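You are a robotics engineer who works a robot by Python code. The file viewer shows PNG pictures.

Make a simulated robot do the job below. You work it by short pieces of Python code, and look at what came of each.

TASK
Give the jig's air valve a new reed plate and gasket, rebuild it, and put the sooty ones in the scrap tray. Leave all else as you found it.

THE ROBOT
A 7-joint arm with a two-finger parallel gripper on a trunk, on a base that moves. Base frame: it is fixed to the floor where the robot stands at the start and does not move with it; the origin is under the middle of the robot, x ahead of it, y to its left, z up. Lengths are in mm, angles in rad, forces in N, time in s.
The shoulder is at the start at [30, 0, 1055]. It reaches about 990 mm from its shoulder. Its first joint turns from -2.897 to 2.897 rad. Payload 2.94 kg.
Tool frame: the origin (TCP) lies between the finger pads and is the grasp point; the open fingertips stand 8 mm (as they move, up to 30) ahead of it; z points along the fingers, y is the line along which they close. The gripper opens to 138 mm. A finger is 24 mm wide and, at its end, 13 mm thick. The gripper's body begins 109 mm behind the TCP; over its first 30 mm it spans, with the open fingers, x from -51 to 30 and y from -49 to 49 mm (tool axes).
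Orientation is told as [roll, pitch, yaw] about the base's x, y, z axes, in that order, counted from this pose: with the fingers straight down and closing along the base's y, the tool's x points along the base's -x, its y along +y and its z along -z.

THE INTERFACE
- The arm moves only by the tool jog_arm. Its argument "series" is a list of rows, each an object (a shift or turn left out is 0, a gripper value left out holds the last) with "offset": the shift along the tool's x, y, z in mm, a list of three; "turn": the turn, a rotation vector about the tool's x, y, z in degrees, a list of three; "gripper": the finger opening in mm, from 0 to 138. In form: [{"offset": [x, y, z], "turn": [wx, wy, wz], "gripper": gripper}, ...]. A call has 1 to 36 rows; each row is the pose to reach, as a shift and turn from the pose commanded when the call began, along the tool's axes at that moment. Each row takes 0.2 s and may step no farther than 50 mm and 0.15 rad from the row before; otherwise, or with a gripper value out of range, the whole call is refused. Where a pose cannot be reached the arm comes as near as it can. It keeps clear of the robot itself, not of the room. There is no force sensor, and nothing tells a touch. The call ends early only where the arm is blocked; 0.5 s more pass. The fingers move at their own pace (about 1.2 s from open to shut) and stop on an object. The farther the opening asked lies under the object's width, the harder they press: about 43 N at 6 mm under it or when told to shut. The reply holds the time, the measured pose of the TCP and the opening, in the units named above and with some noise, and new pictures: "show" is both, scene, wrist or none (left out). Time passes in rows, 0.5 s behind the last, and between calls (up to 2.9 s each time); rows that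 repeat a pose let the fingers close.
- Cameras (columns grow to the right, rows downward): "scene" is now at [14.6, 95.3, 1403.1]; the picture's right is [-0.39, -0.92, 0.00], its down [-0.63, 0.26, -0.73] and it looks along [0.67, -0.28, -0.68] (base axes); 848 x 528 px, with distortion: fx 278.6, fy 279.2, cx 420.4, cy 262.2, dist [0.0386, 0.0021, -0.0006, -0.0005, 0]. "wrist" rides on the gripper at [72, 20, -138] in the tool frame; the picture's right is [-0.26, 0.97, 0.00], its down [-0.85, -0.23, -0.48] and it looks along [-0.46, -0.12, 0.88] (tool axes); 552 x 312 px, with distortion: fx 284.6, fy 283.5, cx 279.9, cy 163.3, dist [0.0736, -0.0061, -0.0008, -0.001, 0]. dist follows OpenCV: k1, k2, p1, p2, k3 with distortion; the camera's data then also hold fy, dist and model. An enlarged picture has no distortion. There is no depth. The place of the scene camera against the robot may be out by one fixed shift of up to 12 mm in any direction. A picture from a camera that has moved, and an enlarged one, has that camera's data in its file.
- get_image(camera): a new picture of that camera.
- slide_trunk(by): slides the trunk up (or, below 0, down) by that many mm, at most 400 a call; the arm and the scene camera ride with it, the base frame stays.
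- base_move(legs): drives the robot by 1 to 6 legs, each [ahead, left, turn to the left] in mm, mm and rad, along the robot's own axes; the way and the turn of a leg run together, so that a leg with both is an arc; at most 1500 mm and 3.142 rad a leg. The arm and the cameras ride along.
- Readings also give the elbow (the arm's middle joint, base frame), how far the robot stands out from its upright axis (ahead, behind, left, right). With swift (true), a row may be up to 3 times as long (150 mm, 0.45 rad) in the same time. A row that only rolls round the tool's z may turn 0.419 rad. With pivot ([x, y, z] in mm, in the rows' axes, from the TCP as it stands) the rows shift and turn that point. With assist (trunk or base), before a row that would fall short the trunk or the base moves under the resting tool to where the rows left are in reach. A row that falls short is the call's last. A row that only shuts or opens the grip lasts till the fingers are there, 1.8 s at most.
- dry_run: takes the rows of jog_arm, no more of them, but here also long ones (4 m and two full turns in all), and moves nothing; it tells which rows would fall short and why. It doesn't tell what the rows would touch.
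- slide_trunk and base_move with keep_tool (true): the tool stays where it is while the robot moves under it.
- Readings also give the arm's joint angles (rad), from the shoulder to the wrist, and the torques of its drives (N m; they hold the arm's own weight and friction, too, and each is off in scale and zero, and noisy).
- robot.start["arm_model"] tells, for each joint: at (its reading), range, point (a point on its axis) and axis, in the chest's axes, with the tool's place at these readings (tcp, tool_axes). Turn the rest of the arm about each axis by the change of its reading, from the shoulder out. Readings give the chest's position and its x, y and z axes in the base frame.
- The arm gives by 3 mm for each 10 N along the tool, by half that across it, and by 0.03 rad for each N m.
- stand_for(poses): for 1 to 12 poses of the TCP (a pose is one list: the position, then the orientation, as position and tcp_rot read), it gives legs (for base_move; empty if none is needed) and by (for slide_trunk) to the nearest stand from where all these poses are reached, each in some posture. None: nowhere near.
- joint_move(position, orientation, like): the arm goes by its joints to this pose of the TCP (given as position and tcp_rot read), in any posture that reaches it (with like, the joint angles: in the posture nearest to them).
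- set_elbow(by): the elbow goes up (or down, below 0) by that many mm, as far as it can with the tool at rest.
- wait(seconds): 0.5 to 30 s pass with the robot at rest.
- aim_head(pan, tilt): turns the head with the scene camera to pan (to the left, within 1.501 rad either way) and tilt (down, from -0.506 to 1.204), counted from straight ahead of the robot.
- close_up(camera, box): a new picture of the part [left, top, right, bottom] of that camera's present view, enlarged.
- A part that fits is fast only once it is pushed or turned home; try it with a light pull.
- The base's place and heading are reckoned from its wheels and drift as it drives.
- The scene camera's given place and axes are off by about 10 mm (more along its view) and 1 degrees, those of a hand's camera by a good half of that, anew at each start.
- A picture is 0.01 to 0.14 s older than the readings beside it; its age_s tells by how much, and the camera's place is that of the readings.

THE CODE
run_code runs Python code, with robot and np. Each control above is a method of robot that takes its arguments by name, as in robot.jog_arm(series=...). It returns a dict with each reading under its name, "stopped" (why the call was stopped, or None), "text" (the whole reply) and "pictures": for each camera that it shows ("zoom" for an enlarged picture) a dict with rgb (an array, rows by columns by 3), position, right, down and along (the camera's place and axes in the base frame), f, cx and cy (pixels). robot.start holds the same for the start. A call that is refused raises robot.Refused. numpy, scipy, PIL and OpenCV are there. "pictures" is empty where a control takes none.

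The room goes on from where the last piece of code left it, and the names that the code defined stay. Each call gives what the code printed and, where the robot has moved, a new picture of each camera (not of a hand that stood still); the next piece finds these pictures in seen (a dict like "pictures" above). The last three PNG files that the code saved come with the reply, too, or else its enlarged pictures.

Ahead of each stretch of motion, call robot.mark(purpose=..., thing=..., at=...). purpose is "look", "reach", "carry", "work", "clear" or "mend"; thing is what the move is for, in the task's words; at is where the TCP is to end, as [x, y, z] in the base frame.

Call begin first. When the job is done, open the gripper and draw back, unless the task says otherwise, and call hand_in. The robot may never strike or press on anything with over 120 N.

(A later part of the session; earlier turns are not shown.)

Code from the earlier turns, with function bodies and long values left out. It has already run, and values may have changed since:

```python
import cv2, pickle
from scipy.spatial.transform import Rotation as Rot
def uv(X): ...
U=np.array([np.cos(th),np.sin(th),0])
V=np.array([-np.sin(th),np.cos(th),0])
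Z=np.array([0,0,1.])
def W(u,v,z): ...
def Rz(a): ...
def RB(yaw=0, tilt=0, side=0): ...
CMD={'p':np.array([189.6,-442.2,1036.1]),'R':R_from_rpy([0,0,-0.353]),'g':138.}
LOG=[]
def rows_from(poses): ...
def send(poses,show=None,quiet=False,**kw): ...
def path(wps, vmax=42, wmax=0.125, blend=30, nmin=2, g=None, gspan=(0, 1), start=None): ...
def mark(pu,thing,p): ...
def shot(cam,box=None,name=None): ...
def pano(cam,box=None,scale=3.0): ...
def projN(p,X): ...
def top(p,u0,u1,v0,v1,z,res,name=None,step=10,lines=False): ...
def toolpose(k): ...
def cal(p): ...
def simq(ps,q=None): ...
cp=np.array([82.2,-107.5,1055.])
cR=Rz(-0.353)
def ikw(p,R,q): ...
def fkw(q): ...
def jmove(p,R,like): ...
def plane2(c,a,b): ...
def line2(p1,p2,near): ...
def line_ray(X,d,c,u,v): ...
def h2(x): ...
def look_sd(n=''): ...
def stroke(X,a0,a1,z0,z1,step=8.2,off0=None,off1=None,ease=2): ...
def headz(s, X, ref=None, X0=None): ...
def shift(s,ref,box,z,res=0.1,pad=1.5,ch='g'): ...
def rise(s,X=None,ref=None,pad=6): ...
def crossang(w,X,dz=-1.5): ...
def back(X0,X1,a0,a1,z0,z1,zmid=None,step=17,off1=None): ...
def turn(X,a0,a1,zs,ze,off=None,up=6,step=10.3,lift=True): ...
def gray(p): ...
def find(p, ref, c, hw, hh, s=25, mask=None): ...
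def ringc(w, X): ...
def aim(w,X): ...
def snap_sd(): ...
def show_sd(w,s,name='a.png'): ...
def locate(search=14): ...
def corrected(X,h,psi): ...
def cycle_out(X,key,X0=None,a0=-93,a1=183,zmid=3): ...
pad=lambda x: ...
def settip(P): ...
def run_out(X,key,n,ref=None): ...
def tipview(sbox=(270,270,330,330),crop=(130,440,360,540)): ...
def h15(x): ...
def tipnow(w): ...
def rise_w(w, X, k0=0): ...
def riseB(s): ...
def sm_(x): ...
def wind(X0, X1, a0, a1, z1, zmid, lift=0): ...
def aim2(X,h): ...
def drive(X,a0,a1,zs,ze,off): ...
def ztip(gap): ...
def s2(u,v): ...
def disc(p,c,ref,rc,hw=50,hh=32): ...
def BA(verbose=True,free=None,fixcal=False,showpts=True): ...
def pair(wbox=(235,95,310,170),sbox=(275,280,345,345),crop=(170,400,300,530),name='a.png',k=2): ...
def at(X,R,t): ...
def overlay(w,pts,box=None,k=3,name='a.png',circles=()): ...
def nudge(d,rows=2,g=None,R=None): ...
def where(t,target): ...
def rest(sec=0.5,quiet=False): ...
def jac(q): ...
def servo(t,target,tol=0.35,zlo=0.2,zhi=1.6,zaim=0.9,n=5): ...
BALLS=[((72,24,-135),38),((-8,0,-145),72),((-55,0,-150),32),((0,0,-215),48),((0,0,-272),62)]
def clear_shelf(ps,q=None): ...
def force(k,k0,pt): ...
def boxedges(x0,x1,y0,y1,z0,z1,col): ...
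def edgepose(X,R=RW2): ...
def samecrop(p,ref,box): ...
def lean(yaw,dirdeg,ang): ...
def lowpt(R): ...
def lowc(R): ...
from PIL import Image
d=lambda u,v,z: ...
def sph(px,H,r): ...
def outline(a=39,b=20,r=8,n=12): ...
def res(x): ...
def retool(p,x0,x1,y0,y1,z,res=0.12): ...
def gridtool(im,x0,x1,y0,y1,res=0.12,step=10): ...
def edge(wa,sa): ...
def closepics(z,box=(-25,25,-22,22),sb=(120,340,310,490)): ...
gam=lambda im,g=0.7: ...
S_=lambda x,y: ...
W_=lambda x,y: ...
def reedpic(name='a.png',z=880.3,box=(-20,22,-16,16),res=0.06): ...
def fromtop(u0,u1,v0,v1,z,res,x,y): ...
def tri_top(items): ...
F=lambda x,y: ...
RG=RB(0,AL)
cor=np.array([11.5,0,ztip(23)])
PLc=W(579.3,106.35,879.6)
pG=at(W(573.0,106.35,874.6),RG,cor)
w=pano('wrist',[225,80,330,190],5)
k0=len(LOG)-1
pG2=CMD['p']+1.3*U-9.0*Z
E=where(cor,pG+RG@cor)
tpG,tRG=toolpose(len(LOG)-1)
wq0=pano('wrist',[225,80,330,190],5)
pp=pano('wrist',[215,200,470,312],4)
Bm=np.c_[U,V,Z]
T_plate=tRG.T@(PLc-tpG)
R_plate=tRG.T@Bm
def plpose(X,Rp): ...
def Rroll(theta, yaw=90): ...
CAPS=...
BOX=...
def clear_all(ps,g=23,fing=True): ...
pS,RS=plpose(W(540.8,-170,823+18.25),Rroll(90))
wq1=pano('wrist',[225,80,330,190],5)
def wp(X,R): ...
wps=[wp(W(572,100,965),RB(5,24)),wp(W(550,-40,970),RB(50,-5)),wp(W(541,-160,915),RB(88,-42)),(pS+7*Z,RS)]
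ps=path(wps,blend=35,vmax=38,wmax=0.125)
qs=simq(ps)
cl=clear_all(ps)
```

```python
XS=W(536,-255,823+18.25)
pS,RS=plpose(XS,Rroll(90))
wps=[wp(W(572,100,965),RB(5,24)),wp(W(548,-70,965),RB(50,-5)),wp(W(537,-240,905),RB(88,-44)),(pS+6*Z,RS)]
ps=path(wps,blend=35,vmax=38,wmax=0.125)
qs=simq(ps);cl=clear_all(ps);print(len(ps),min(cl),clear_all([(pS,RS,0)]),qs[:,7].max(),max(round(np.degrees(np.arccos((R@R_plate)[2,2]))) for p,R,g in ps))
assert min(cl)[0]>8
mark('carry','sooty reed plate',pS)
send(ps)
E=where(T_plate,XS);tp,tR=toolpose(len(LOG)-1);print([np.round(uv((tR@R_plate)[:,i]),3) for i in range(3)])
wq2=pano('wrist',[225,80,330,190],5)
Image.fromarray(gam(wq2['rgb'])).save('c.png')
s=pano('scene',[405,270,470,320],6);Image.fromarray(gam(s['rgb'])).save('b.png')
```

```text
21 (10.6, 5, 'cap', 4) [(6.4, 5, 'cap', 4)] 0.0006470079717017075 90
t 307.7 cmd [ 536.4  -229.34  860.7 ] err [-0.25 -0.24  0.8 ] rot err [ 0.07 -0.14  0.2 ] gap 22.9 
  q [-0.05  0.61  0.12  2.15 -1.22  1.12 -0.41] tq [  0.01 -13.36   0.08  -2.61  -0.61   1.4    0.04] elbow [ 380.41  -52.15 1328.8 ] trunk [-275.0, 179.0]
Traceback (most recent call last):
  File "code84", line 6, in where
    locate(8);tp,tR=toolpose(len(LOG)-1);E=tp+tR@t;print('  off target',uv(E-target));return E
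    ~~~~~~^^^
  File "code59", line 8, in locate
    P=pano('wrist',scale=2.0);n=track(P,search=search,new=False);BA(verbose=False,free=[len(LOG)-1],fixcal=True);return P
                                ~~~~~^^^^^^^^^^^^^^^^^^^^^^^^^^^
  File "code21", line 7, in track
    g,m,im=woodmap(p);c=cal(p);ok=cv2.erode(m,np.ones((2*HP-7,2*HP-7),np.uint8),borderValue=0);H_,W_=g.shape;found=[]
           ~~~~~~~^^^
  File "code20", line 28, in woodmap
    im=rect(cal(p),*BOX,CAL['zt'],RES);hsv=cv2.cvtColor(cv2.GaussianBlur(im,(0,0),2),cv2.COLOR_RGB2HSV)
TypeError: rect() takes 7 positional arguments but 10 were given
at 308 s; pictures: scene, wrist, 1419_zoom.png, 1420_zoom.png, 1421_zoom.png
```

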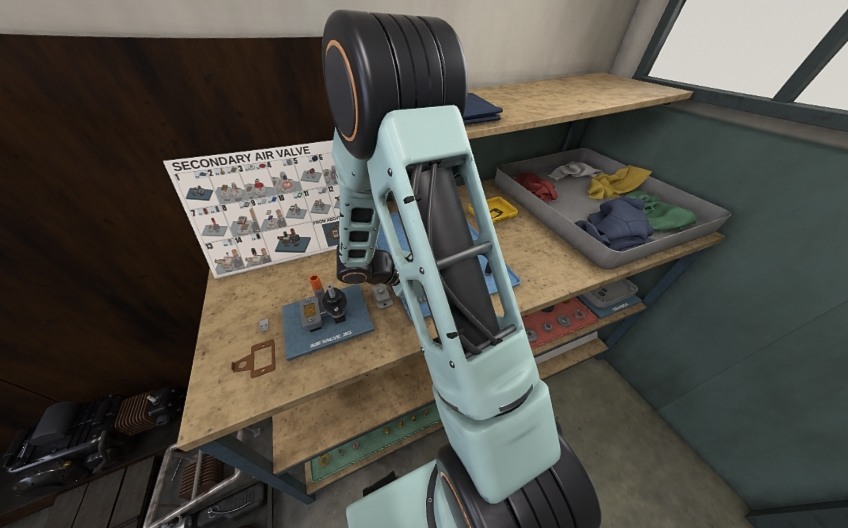

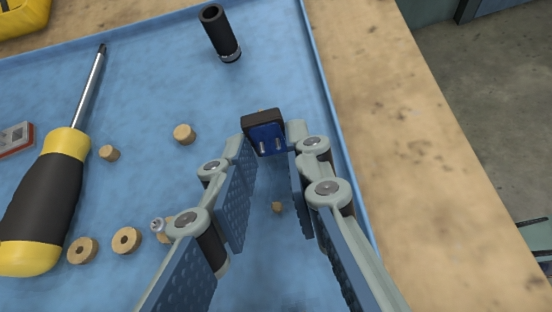

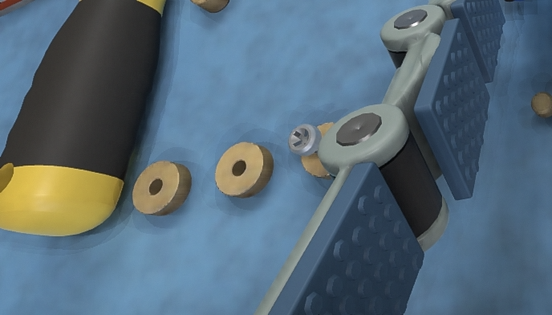

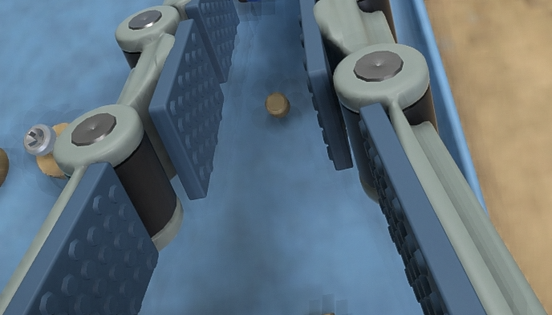

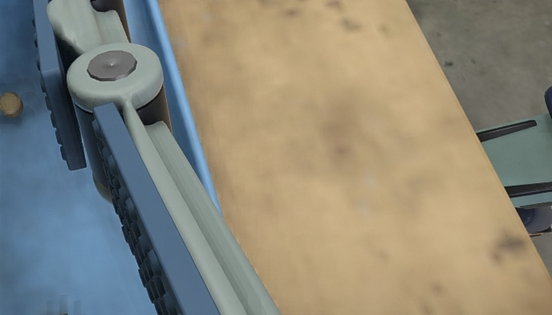

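```python
import linecache,re
OBS=BOX
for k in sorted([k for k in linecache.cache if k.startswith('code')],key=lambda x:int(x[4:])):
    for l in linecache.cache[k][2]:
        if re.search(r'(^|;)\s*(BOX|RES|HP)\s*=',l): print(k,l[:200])
import types
used=set()
def names(co):
    s=set(co.co_names)
    for c in co.co_consts:
        if isinstance(c,types.CodeType): s|=names(c)
    return s
for n,f in list(globals().items()):
    if isinstance(f,types.FunctionType) and f.__code__.co_filename.startswith('code'):
        g=[x for x in names(f.__code__) if x in globals() and not isinstance(globals()[x],(types.ModuleType,type)) and x not in('np','robot')]
        if n in('woodmap','track','BA','locate','force','jac','fk','note','sdpose','stroke','wind','drive','aim2','snap_sd','look_sd','tipview','crossang','rise','ringc','chestT','fkw','mark','uv','W','lowpt','lowc'): print(n,g)
Image.fromarray(w['rgb'][::4,::4]).save('a.png')
```

```text
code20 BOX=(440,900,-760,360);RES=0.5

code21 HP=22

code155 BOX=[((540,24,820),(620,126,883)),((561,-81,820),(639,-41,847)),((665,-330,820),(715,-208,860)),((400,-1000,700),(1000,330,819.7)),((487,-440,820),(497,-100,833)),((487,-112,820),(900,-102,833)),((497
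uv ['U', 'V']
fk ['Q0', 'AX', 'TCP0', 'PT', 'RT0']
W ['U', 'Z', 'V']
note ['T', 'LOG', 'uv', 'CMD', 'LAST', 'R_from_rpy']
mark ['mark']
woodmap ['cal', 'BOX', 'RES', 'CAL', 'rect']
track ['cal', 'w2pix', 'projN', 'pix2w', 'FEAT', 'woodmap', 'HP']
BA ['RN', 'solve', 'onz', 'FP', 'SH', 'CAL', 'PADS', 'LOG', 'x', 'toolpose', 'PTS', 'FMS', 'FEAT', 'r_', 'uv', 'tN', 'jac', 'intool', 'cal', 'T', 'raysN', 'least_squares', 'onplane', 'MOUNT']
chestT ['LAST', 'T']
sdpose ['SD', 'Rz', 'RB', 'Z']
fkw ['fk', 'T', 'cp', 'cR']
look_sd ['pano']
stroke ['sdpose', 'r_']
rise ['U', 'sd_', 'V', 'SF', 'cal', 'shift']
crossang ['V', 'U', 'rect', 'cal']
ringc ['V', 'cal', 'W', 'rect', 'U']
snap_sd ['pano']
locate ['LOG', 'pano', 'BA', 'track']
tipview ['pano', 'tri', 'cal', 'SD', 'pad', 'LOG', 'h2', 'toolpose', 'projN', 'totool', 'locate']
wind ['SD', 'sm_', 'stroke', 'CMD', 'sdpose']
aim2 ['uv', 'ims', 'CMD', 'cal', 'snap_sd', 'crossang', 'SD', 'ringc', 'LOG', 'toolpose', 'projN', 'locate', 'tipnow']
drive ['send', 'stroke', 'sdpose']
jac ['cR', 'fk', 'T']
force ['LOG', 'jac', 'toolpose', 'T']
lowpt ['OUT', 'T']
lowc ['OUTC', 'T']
at 308 s; pictures: a.png
```

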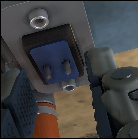

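```python
BOX=(440,900,-760,360)
def clear_all(ps,g=23,fing=True):
    out=[]
    for p,R,_ in ps:
        B=[(np.array(c,float),r) for c,r in BALLS]
        if fing:
            for s_ in(-1,1): B+=[(np.array([0,s_*(g/2+13),-3.]),15),(np.array([0,s_*(g/2+17),-35.]),16),(np.array([0,s_*32,-75.]),22)]
        best=(1e9,)
        for i,(c,r) in enumerate(B):
            x=uv(p+R@c)
            for j,(xy,z0,z1,rr) in enumerate(CAPS):
                dd=np.hypot(max(np.hypot(x[0]-xy[0],x[1]-xy[1])-rr,0),x[2]-np.clip(x[2],z0,z1))-r
                if dd<best[0]: best=(dd,i,'cap',j)
            for j,(lo,hi) in enumerate(OBS):
                dd=np.linalg.norm(x-np.clip(x,lo,hi))-r
                if dd<best[0]: best=(dd,i,'box',j)
        out.append((round(float(best[0]),1),)+best[1:])
    return out
print(uv(cp),cR)
E=where(T_plate,XS);tp,tR=toolpose(len(LOG)-1);print([np.round(uv((tR@R_plate)[:,i]),3) for i in range(3)])
wq2=pano('wrist',[225,80,330,190],5)
Image.fromarray(gam(wq2['rgb'])).save('c.png')
P=pano('wrist',[120,80,330,260],3)
overlay(P,[W(541,-289.7,831.3),W(611.06,-218.9,829.2),W(641.06,-218.9,829.2),W(601,-290,831.3)],k=1,name='a.png')
```

```text
[ 114.26  -72.5  1055.  ] [[ 0.94  0.35  0.  ]
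 [-0.35  0.94 -0.  ]
 [-0.    0.    1.  ]]
  off target [-0.56  0.44  6.71]
[array([ 0.,  0., -1.]), array([-1., -0., -0.]), array([-0.,  1.,  0.])]
at 308 s; pictures: c.png, a.png
```

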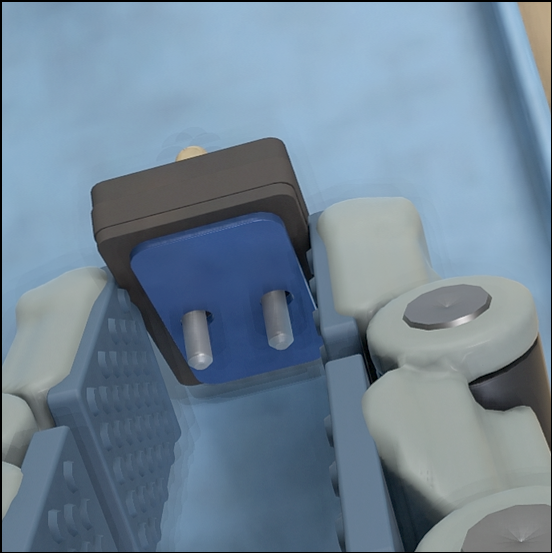

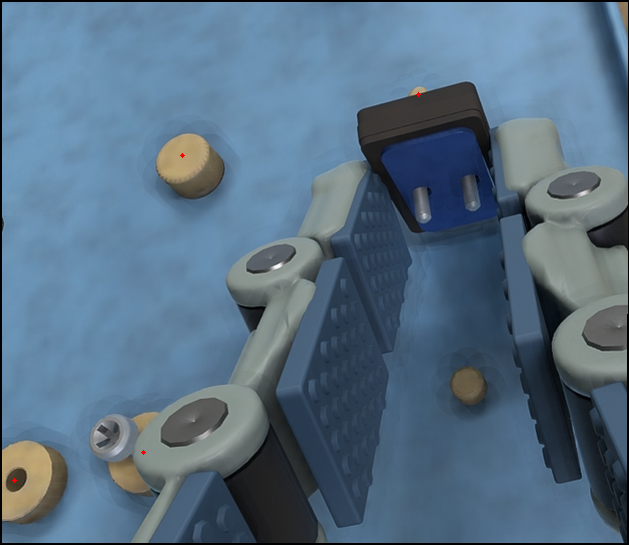

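```python
k0=len(LOG)-1
pS2=CMD['p']-7.3*Z
send(path([(pS2,CMD['R'])],vmax=3))
print(force(len(LOG)-1,k0,T_plate))
E=where(T_plate,XS);XS_act=E.copy()
wq2=pano('wrist',[225,80,330,190],5)
Image.fromarray(gam(wq2['rgb'])).save('c.png')
```

```text
t 308.9 cmd [ 536.4  -229.34  853.4 ] err [-1.77 -0.17  3.1 ] rot err [-0.23  0.04  0.05] gap 22.9 
  q [-0.06  0.63  0.12  2.15 -1.23  1.12 -0.39] tq [ -0.67 -11.95   0.95  -1.84  -0.19   0.1    0.02] elbow [ 383.75  -54.01 1323.3 ] trunk [-275.0, 179.0]
(array([-0.41, -1.09,  4.68]), array([ 4.5 ,  0.01, -1.75]))
  off target [-1.63  0.36  1.01]
at 309 s; pictures: scene, wrist, c.png
```

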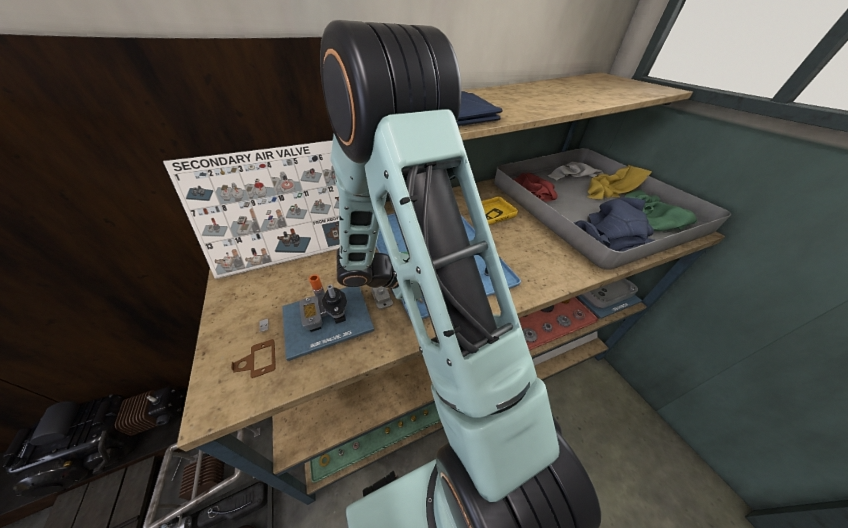

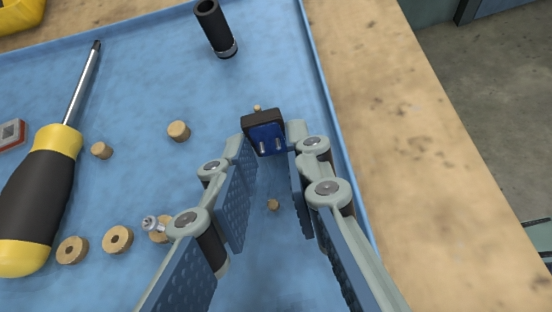

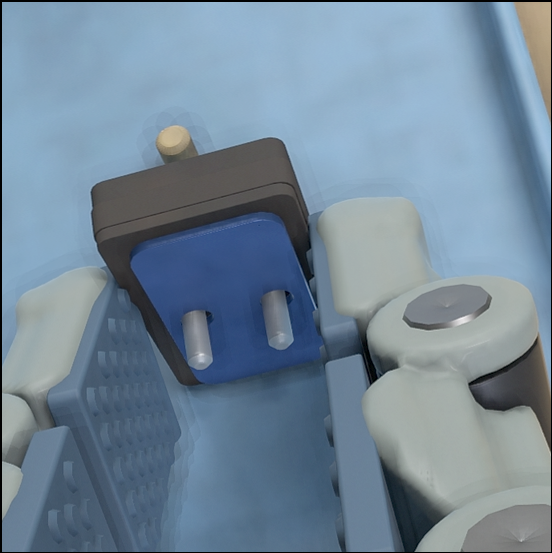

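```python
c2=np.array([-11.5,0,29.3]);R2=RB(90,25)
X2=XS_act+5*V+4*Z
p_2=at(X2,R2,c2)
Rc=CMD['R'];pu=CMD['p']+1.2*Z-0.6*U
ps=[(pu,Rc,None),(pu,Rc,38)]
wps=[(at(XS_act+6*V+2*Z,RB(90,-30),c2),RB(90,-30)),(at(XS_act+6*V+8*Z,RB(90,0),c2),RB(90,0)),(p_2,R2)]
ps+=path(wps,start=(pu,Rc),blend=8,wmax=0.13)
qs=simq(ps);cl=clear_all(ps,38)
print(len(ps),min(cl),np.round(qs[[0,5,-1]],2),np.abs(np.diff(qs[:,:7],axis=0)).max())
print([round(float(min((p+R@np.array([s_*12,0,30]))[2] for s_ in(-1,1))),1) for p,R,g in ps])
assert min(cl)[0]>-1
mark('reach','sooty reed plate, by its upper half, to tip the reed out',p_2)
send(ps)
E=where(c2,X2)
wq3=pano('wrist',[215,70,340,200],4)
Image.fromarray(gam(wq3['rgb'])).save('c.png')
s=pano('scene',[405,270,470,320],6);Image.fromarray(gam(s['rgb'])).save('b.png')
```

```text
15 (1.9, 5, 'cap', 4) [[-0.05  0.63  0.12  2.14 -1.22  1.12 -0.4   0.    0.  ]
 [ 0.23  0.41  0.2   2.16 -0.97  0.82 -0.85  0.    0.  ]
 [ 1.08  0.65  0.53  1.75  0.05  1.06 -2.2   0.    0.  ]] 0.23189121235070598
[827.5, 827.5, 828.4, 831.6, 836.1, 839.8, 842.4, 844.5, 846.2, 847.2, 846.2, 842.9, 839.1, 836.5, 835.7]
t 312.4 cmd [ 534.37 -272.44  867.96] err [-1.4   0.24  1.44] rot err [ 0.02 -0.23  0.23] gap 37.7 
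  q [ 1.08  0.65  0.53  1.76  0.06  1.06 -2.21] tq [  0.07 -14.98   3.45  -4.26   0.55   0.48  -0.01] elbow [ 274.87 -270.95 1325.3 ] trunk [-275.0, 179.0]
  off target [-1.32 -0.26  0.89]
at 312 s; pictures: scene, wrist, c.png, b.png
```

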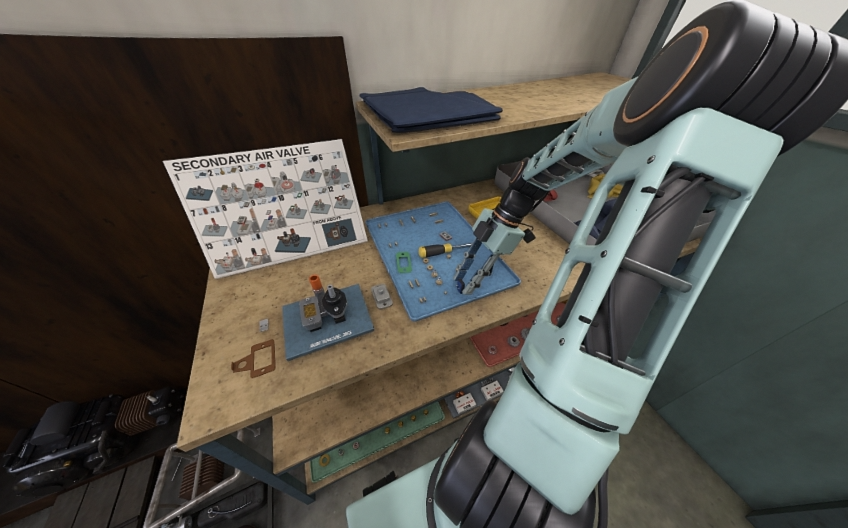

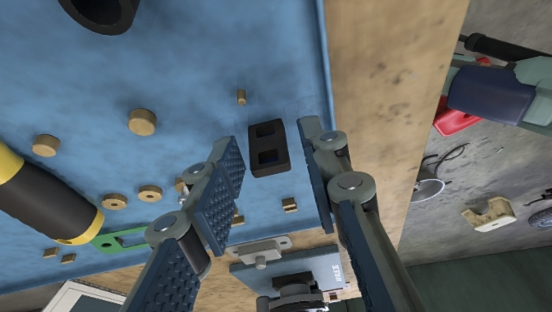

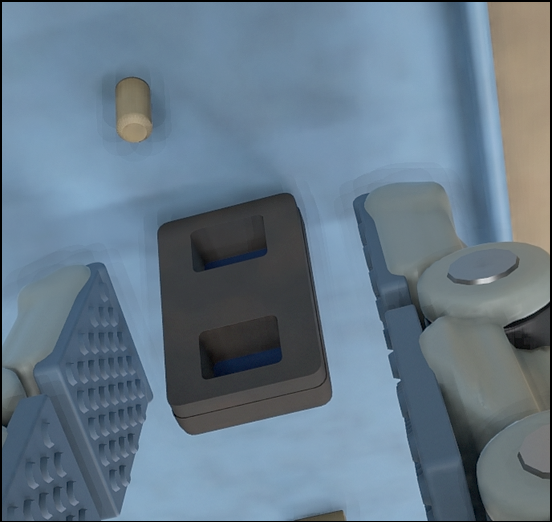

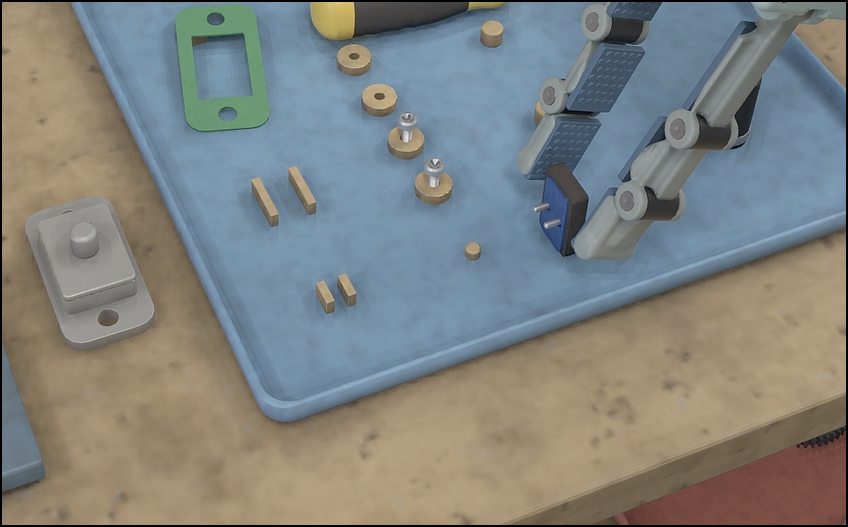

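```python
pc=CMD['p']+1.2*U-0.8*Z
send([(pc,R2,None),(pc,R2,14)])
E=where(c2,X2);tp,tR=toolpose(len(LOG)-1)
wq4=pano('wrist',[215,70,340,200],4)
# plate's back face seen at v = XS_act.v-8
def face_view(p,O,e1,e2,r1,r2,res=0.1):
    a=r1[1]-np.arange(int((r1[1]-r1[0])/res)+1)*res;b=r2[0]+np.arange(int((r2[1]-r2[0])/res)+1)*res
    X=O+a[:,None,None]*e1+b[None,:,None]*e2
    m=np.nan_to_num(projN(p,X),nan=-1e4).astype(np.float32)
    return gridtool(gam(cv2.remap(p['rgb'],m[...,0],m[...,1],cv2.INTER_CUBIC)),*r1,*r2,res,5)
s=pano('scene',[440,270,480,300],6)
O=XS_act.copy();O[2]=841.25+0.5
im=np.hstack([face_view(cal(wq4),O-8*V,Z,U,(-25,25),(-20,20)),face_view(cal(s),O+0.95*V,Z,U,(-25,25),(-20,20))])
Image.fromarray(im).save('a.png');print(uv(O))
```

```text
t 313.3 cmd [ 535.57 -272.44  867.16] err [0.25 0.01 0.34] rot err [ 0.   -0.11  0.05] gap 23.3 
  q [ 1.07  0.65  0.52  1.75  0.06  1.06 -2.21] tq [ -0.01 -15.15   3.36  -4.33   0.47   0.48   0.03] elbow [ 276.46 -276.44 1324.2 ] trunk [-275.0, 179.0]
  off target [ 0.25 -0.44 -0.3 ]
[ 534.37 -254.64  841.75]
at 313 s; pictures: scene, wrist, a.png
```

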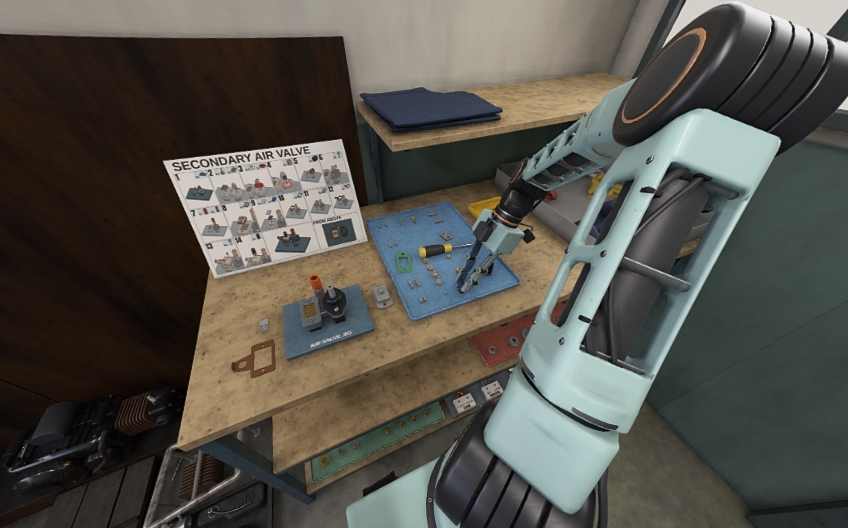

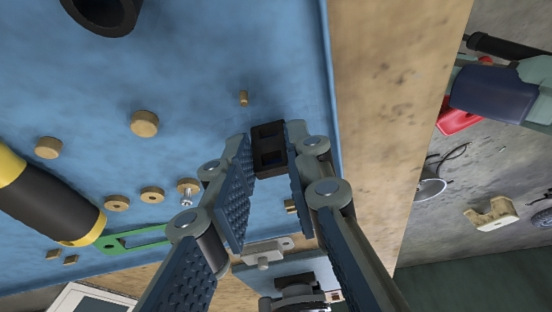

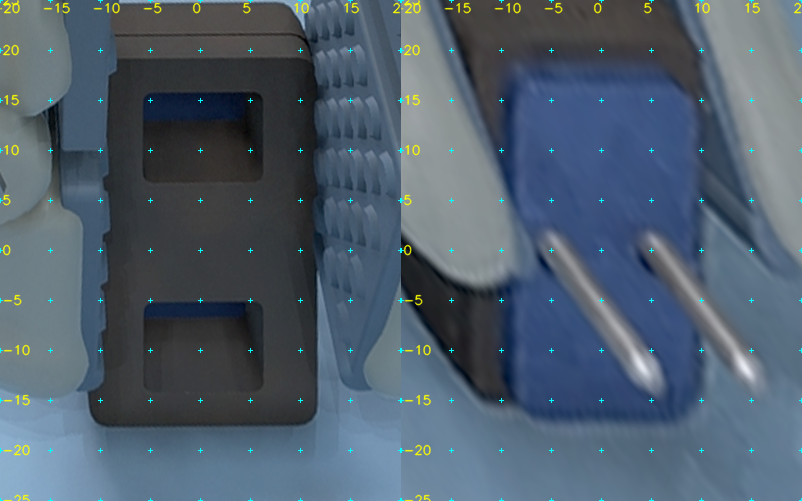

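```python
T_plate=tR.T@(W(534.6,-254.64,842.5)-tp);T_plate[1]=0;R_plate=tR.T@Rroll(90)
Eb=W(540.8,-161,831.7)
def dumppose(th_,aE,nE,off=np.zeros(3)):
    Rp=Rroll(th_);return plpose(Eb+off-aE*Rp[:,0]-nE*Rp[:,2],Rp)
d0=dumppose(95,13.5,6)
wps=[(CMD['p']+14*Z+4*V,CMD['R']),(d0[0]+7*Z-14*V,d0[1]),d0]
ps=path(wps,blend=8,vmax=22)
print(len(ps),min(clear_all(ps)),[np.round(uv(p+R@(T_plate+R_plate@np.array([18.4,0,0])))).tolist() for p,R,g in ps])
mark('work','tip the reed out of the sooty plate onto the small rest',dumppose(140,8.5,3)[0])
send(ps)
E=where(T_plate,d0[0]+d0[1]@T_plate);offD=d0[0]+d0[1]@T_plate-E
s=pano('scene',[405,280,445,312],6)
overlay(s,[Eb+6*U,Eb-6*U,Eb+14*V+6*U,Eb+14*V-6*U],box=(300,150,560,380),k=3,name='b.png')
wq5=pano('wrist',[215,70,340,200],4)
Image.fromarray(gam(wq5['rgb'])).save('c.png')
```

```text
7 (26.8, 5, 'cap', 4) [[536.0, -253.0, 829.0], [536.0, -245.0, 837.0], [537.0, -225.0, 836.0], [539.0, -206.0, 835.0], [540.0, -186.0, 834.0], [541.0, -172.0, 830.0], [541.0, -167.0, 827.0]]
t 315.0 cmd [ 540.72 -181.81  872.29] err [-2.32  0.57  0.31] rot err [ 0.26 -0.04 -0.14] gap 23.3 
  q [ 0.94  0.5   0.57  1.97  0.08  0.88 -2.04] tq [  0.38 -12.81   2.91  -4.7    0.45   0.31  -0.04] elbow [ 277.42 -222.28 1356.9 ] trunk [-275.0, 179.0]
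  off target [-2.89  0.77  0.65]
at 315 s; pictures: scene, wrist, b.png, c.png
```

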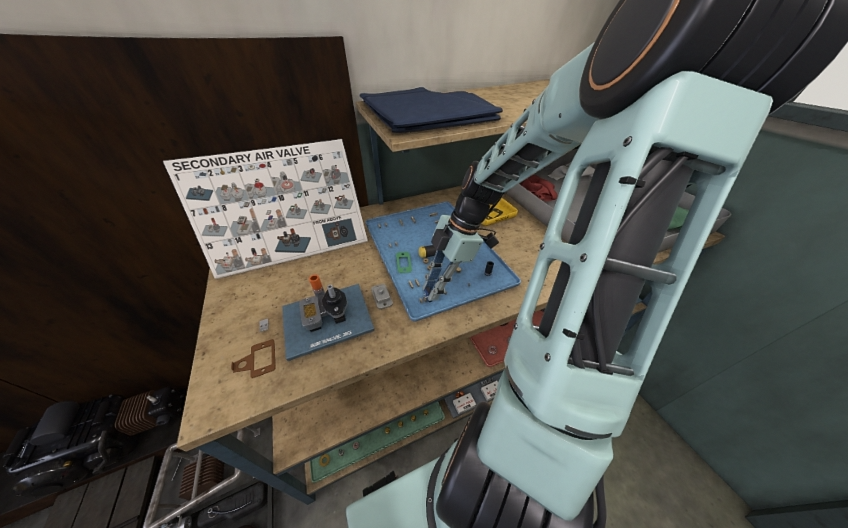

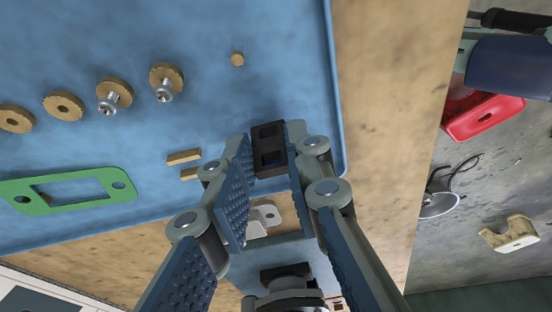

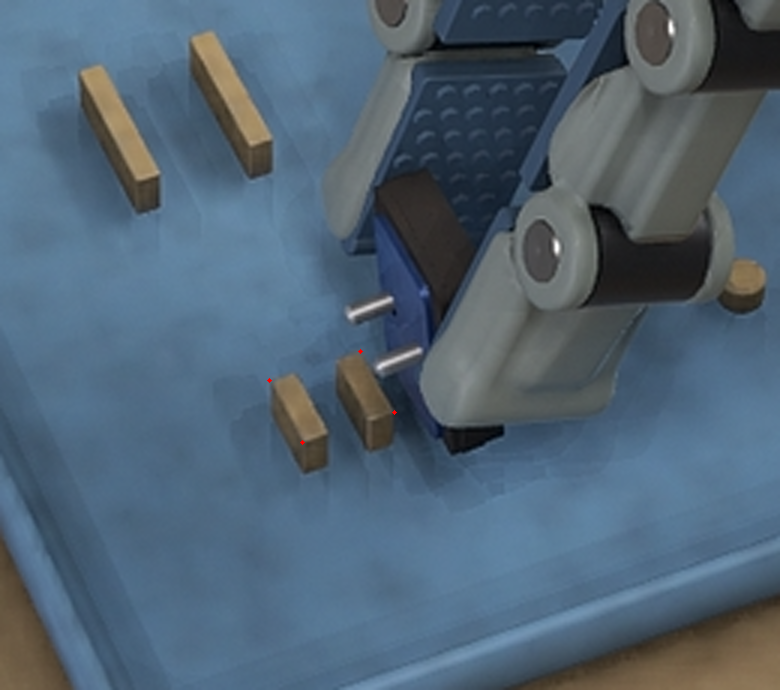

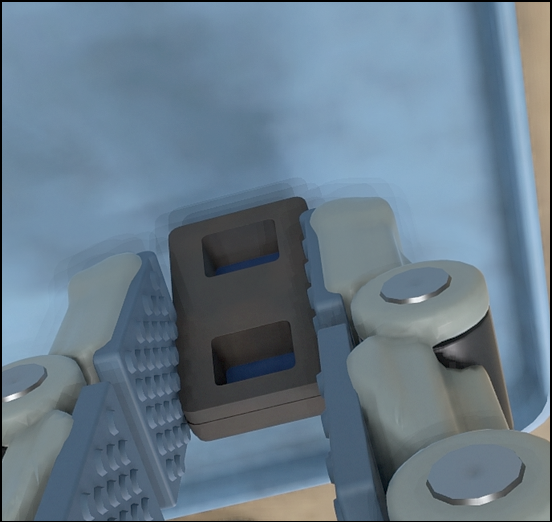

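```python
off=2.4*U-0.5*V-0.2*Z
ps=[]
for th_ in (98,103,109,115,120,125,130,135,138,140):
    p,R=dumppose(th_,np.interp(th_,[95,105,120,140],[13.5,12.5,10.5,8.5]),np.interp(th_,[95,105,120,140],[6,4.5,3.5,3.2]),off);ps.append((p,R,None))
print(min(clear_all(ps)))
send(ps)
d1=dumppose(140,8.5,3.2);E=where(T_plate,d1[0]+d1[1]@T_plate)
s=pano('scene',[405,280,445,312],6)
overlay(s,[Eb+6*U,Eb-6*U,Eb+14*V+6*U,Eb+14*V-6*U],box=(300,150,560,380),k=3,name='b.png')
wq5=pano('wrist',[215,70,340,200],4)
Image.fromarray(gam(wq5['rgb'])).save('c.png')
```

```text
(29.8, 8, 'box', 4)
t 317.5 cmd [ 543.12 -149.55  869.56] err [-1.18 -0.77  2.54] rot err [ 0.13 -0.13  0.1 ] gap 23.3 
  q [ 0.14  0.38  0.27  2.13 -0.75  0.84 -0.9 ] tq [  0.32 -11.69   1.22  -4.56  -0.5    0.46   0.01] elbow [ 309.98  -86.91 1379.1 ] trunk [-275.0, 179.0]
  off target [ 1.35 -0.97  1.69]
at 317 s; pictures: scene, wrist, b.png, c.png
```

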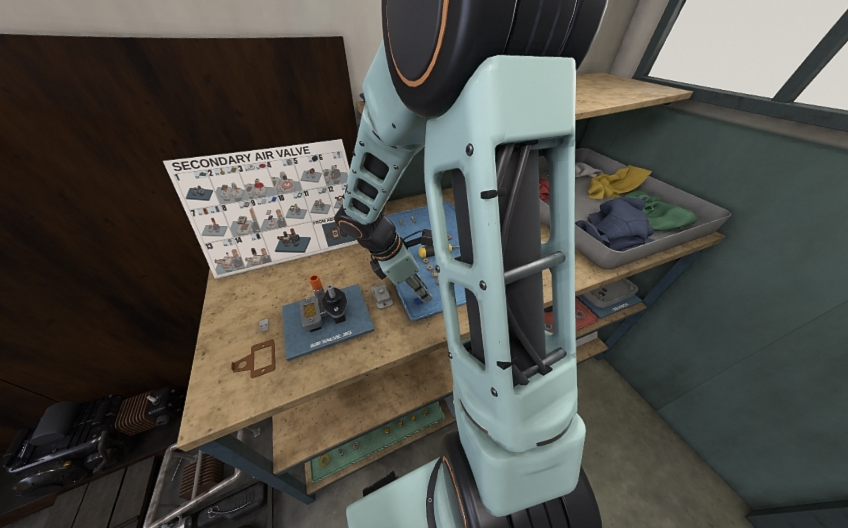

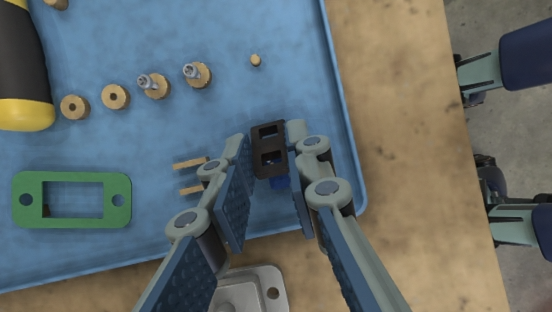

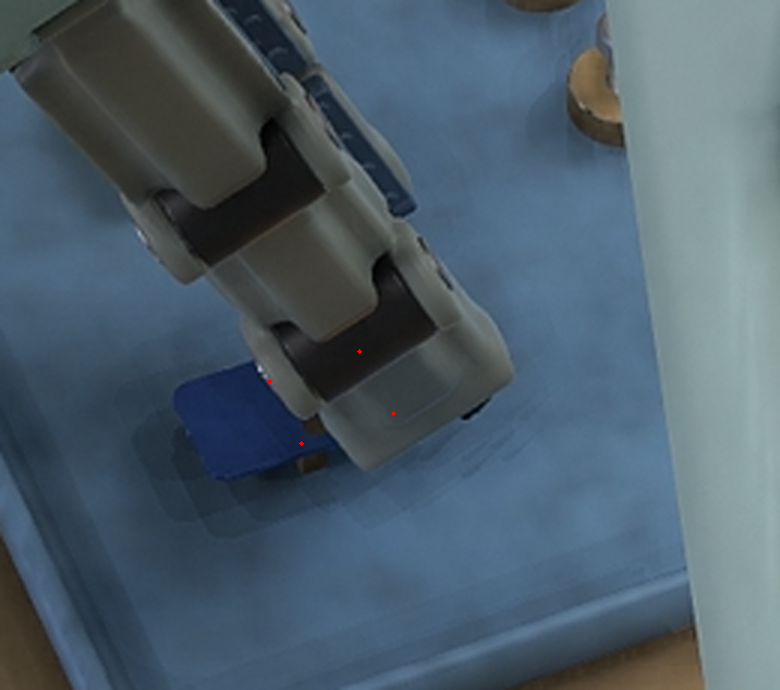

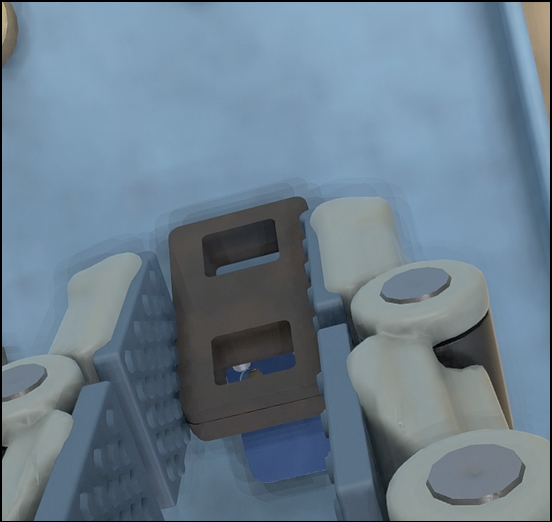

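```python
wq6=pano('wrist',[245,135,315,200],6)
ss=[pano('scene',[405,280,445,312],6) for _ in range(4)];s=dict(ss[0]);s['rgb']=np.mean([x['rgb'] for x in ss],0).astype(np.uint8)
im=np.hstack([top(cal(p),522,560,-175,-120,832.6,0.09,step=5) for p in (wq6,s)])
Image.fromarray(gam(im)).save('a.png')
```

```text
at 317 s; pictures: a.png
```

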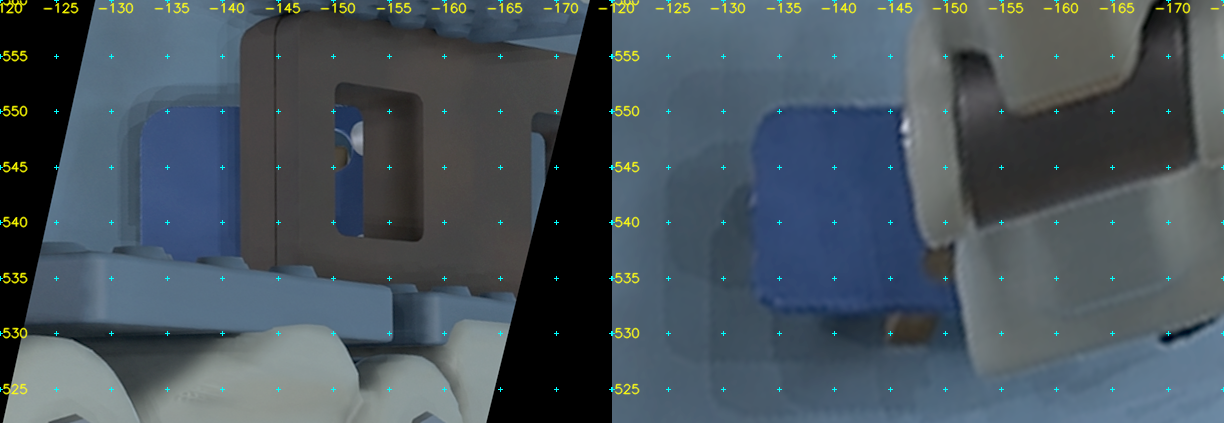

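```python
PLC=np.array([[a_,b_,n_] for a_ in(-18.4,18.4) for b_ in(-11.5,11.5) for n_ in(-8,0)]+[[0,5,7.5],[0,-5,7.5]])
FP_=np.array([[x_,s_*y_,z_] for x_ in(-12,12) for s_ in(-1,1) for y_,z_ in((16,29.5),(29,27),(44,-3))])
for yaw,ang in((0,33),(30,33),(60,33),(90,33),(128,40)):
    R=lean(yaw,0,ang);pts=(T_plate+PLC@R_plate.T)@R.T
    p=W(812,-548,0)-R@(T_plate+R_plate@[0,0,-4]);p[2]=826.5-pts[:,2].min()
    wps=[(CMD['p']+25*Z-10*V,CMD['R']),(W(640,-400,950),lean(yaw*0.6+36,0,ang*0.6)),(p+60*Z-35*U,R),(p,R)]
    ps=path(wps,blend=40);m,qs=clear_shelf(ps)
    f=np.array([uv(p+R@x) for x in FP_]);Rp=R@R_plate
    print(yaw,len(ps),'shelf',m,np.round(qs[-1],2),'err',qs[:,7].max().round(2),'theta',np.degrees(np.arccos(Rp[2,2])).round(),'n',uv(Rp[:,2]),'fing',f[np.argsort(f[:,2])[:3]].round().tolist(),min(clear_all(ps)))
Image.fromarray(w['rgb'][::4,::4]).save('a.png')
```

```text
0 19 shelf 24.7 [ 0.81  1.19  0.17  0.65  0.3   0.9  -0.92  0.    0.  ] err 0.0 theta 82.0 n [0.99 0.   0.14] fing [[800.0, -564.0, 837.0], [800.0, -532.0, 837.0], [799.0, -519.0, 839.0]] (36.0, 5, 'box', 3)
30 16 shelf 30.9 [ 0.84  1.2   0.27  0.64  0.19  0.9  -1.41  0.    0.  ] err 0.0 theta 86.0 n [0.89 0.45 0.07] fing [[788.0, -530.0, 834.0], [795.0, -541.0, 836.0], [809.0, -569.0, 845.0]] (31.8, 8, 'box', 3)
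60 16 shelf 33.2 [ 0.87  1.22  0.36  0.63  0.08  0.91 -1.9   0.    0.  ] err 0.0 theta 96.0 n [ 0.61  0.78 -0.11] fing [[784.0, -546.0, 832.0], [795.0, -552.0, 836.0], [794.0, -525.0, 839.0]] (28.2, 8, 'box', 3)
90 16 shelf 36.1 [ 0.89  1.23  0.46  0.61 -0.03  0.91 -2.38  0.    0.  ] err 0.0 theta 111.0 n [ 0.23  0.91 -0.36] fing [[787.0, -538.0, 834.0], [787.0, -562.0, 834.0], [799.0, -562.0, 839.0]] (26.8, 8, 'box', 3)
128 16 shelf 62.2 [ 1.08  1.24  0.8   0.85 -0.3   0.71 -3.    0.    0.  ] err 0.0 theta 133.0 n [-0.16  0.71 -0.68] fing [[789.0, -558.0, 828.0], [798.0, -550.0, 832.0], [800.0, -577.0, 837.0]] (22.9, 8, 'box', 3)
at 317 s; pictures: a.png
```

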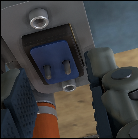

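```python
R=RB(0,42);pts=(T_plate+PLC@R_plate.T)@R.T
p=W(812,-545,0)-R@(T_plate+R_plate@[0,0,-4]);p[2]=826.5-pts[:,2].min();pSc=p;RSc=R
wps=[(CMD['p']+30*Z-10*V,CMD['R']),(W(640,-390,955),lean(36,0,20)),(p+55*Z-22*U,R),(p,R)]
ps=path(wps,blend=35);m,qs=clear_shelf(ps)
print(len(ps),m,np.round(qs[-1],2),qs[:,7].max(),min(clear_all(ps)),np.abs(np.diff(qs[:,:7],axis=0)).max())
print([np.round(uv(p_+R_@(T_plate+R_plate@[18.4,0,-4]))).tolist() for p_,R_,g in ps])
assert m>15 and qs[:,7].max()<1
mark('carry','sooty reed plate',p)
send(ps)
E=where(T_plate+R_plate@[18.4,0,-8],p+R@(T_plate+R_plate@[18.4,0,-8]));print(uv(E))
b=shot('scene',(470,180,540,230),'b.png')
```

```text
20 43.6 [ 0.93  1.11  0.3   0.94  0.45  0.65 -1.15  0.    0.  ] 0.0011563238547956719 (32.7, 5, 'box', 3) 0.11679002401817895
[[543.0, -177.0, 840.0], [545.0, -185.0, 855.0], [555.0, -209.0, 866.0], [566.0, -232.0, 871.0], [577.0, -253.0, 875.0], [588.0, -275.0, 880.0], [599.0, -297.0, 886.0], [611.0, -318.0, 891.0], [623.0, -340.0, 897.0], [634.0, -362.0, 902.0], [649.0, -386.0, 907.0], [667.0, -409.0, 907.0], [689.0, -432.0, 903.0], [713.0, -456.0, 898.0], [736.0, -481.0, 893.0], [760.0, -506.0, 889.0], [784.0, -532.0, 882.0], [803.0, -544.0, 863.0], [814.0, -545.0, 837.0], [817.0, -545.0, 828.0]]
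t 322.0 cmd [ 791.04 -545.    865.17] err [0.51 0.95 1.73] rot err [-0.28 -0.14  0.07] gap 23.3 
  q [ 0.94  1.11  0.33  0.94  0.41  0.65 -1.14] tq [ -0.35 -22.67   2.85  -6.68   0.5   -0.31   0.06] elbow [ 352.47 -335.64 1184.7 ] trunk [-275.0, 179.0]
  off target [-0.84  0.5   1.  ]
[ 812.69 -544.45  827.53]
at 322 s; pictures: scene, wrist, b.png
```

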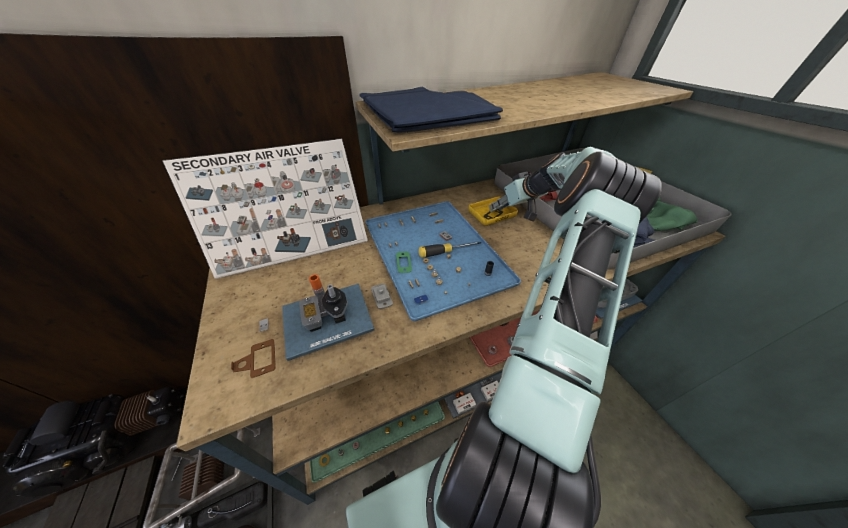

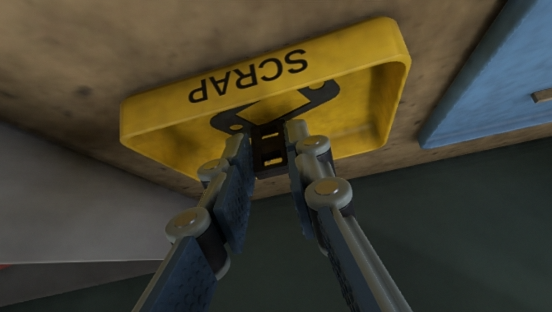

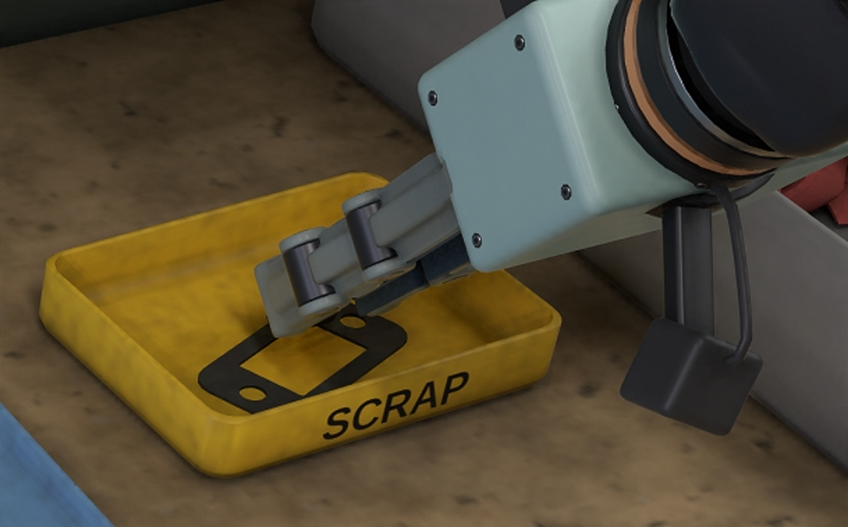

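```python
NP=W(751.6,-324.1,831.35);YN=13.3
aN=np.cos(np.radians(YN))*U+np.sin(np.radians(YN))*V
for t_ in (12,14,16):
    RN_=RB(YN,t_);pN=at(NP-6*aN-4.7*Z,RN_,cor)
    wps=[(pSc+45*Z-22*U,RSc),(pN+75*Z-45*V-8*U,RB(YN*0.8,t_+6)),(pN+28*Z,RN_),(pN,RN_)]
    m,qs=clear_shelf(path(wps,blend=30));print(t_,m,np.round(qs[-1],2))
TN=15
RNg=RB(YN,TN);pN=at(NP-6*aN-4.7*Z,RNg,cor)
mark('clear','sooty reed plate',pSc+45*Z)
p_=pSc-2.5*Z
send([(p_,RSc,None),(p_,RSc,34),(p_,RSc,34)],quiet=True)
ps=path([(pSc+45*Z-22*U,RSc),(pN+75*Z-45*V-8*U,RB(YN*0.8,TN+6)),(pN+25*Z,RNg)],blend=30)
m,qs=clear_shelf(ps);print(m,min(clear_all(ps,34)))
assert m>12
mark('reach','new reed plate',pN)
send(ps)
E=where(cor,pN+RNg@cor)
wN=pano('wrist',[225,70,325,160],5)
top(cal(wN),725,780,-348,-300,831.35,0.1,'a.png',step=5)
b=shot('scene',(470,180,540,230),'b.png')
```

```text
12 -0.6 [ 0.5   0.85  0.08  1.24  0.09  0.89 -0.73  0.    0.  ]
14 2.9 [ 0.52  0.83  0.1   1.29  0.11  0.84 -0.76  0.    0.  ]
16 7.3 [ 0.55  0.81  0.12  1.33  0.13  0.8  -0.79  0.    0.  ]
5.1 (22.0, 8, 'box', 2)
Traceback (most recent call last):
  File "code168", line 14, in <module>
    assert m>12
           ^^^^
AssertionError
at 323 s; pictures: scene, wrist
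```

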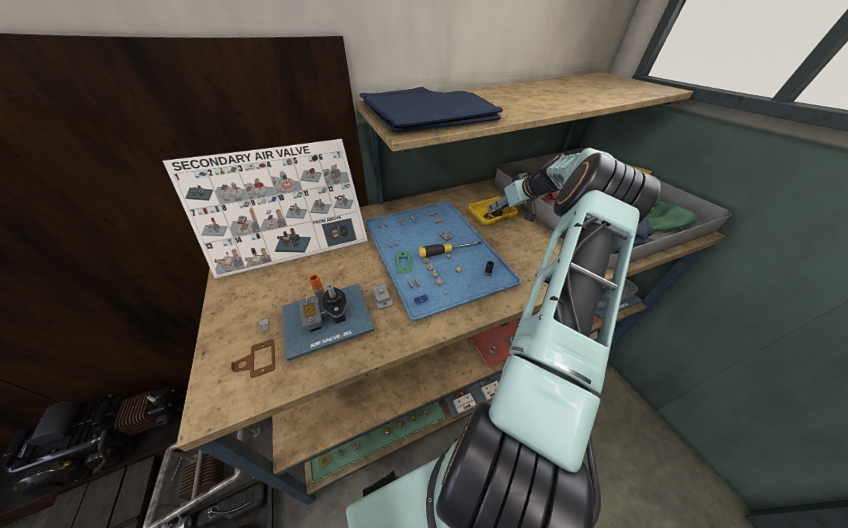

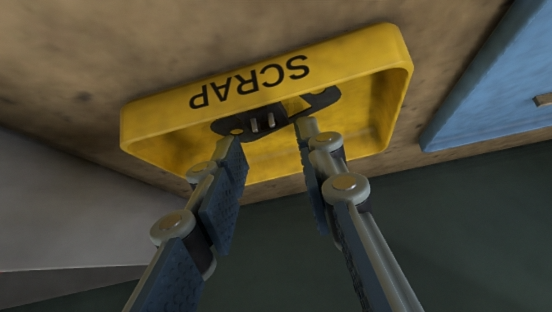

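```python
TN=21
RNg=RB(YN,TN);pN=at(NP-5*aN-4.8*Z,RNg,cor)
ps=path([(pSc+40*Z-22*U,RSc),(pN+65*Z-50*V-8*U,RB(YN*0.8,TN+7)),(pN+22*Z,RNg)],blend=30)
m,qs=clear_shelf(ps+[(pN,RNg,None)]);print(m,min(clear_all(ps,34)),[np.round(uv(p_+R_@cor)).tolist() for p_,R_,g in ps])
assert m>14
mark('reach','new reed plate',pN)
send(ps)
E=where(cor,pN+RNg@cor)
wN=pano('wrist',[225,70,325,160],5)
top(cal(wN),725,780,-348,-300,831.35,0.1,'a.png',step=5)
b=shot('scene',(470,180,540,230),'b.png')
```

```text
27.8 (18.1, 8, 'box', 2) [[797.0, -545.0, 842.0], [785.0, -542.0, 866.0], [773.0, -511.0, 879.0], [764.0, -471.0, 882.0], [755.0, -430.0, 886.0], [746.0, -390.0, 889.0], [744.0, -356.0, 875.0], [746.0, -333.0, 855.0], [747.0, -325.0, 849.0]]
t 325.1 cmd [ 746.97 -325.19  880.01] err [1.02 1.46 1.29] rot err [ 0.12  0.07 -0.22] gap 34.2 
  q [ 0.61  0.74  0.17  1.42  0.19  0.72 -0.85] tq [  0.54 -18.72   1.69  -6.16   0.34  -0.29  -0.02] elbow [ 364.63 -220.98 1298.3 ] trunk [-275.0, 179.0]
  off target [-0.62  1.12 23.09]
at 325 s; pictures: scene, wrist, a.png, b.png
```

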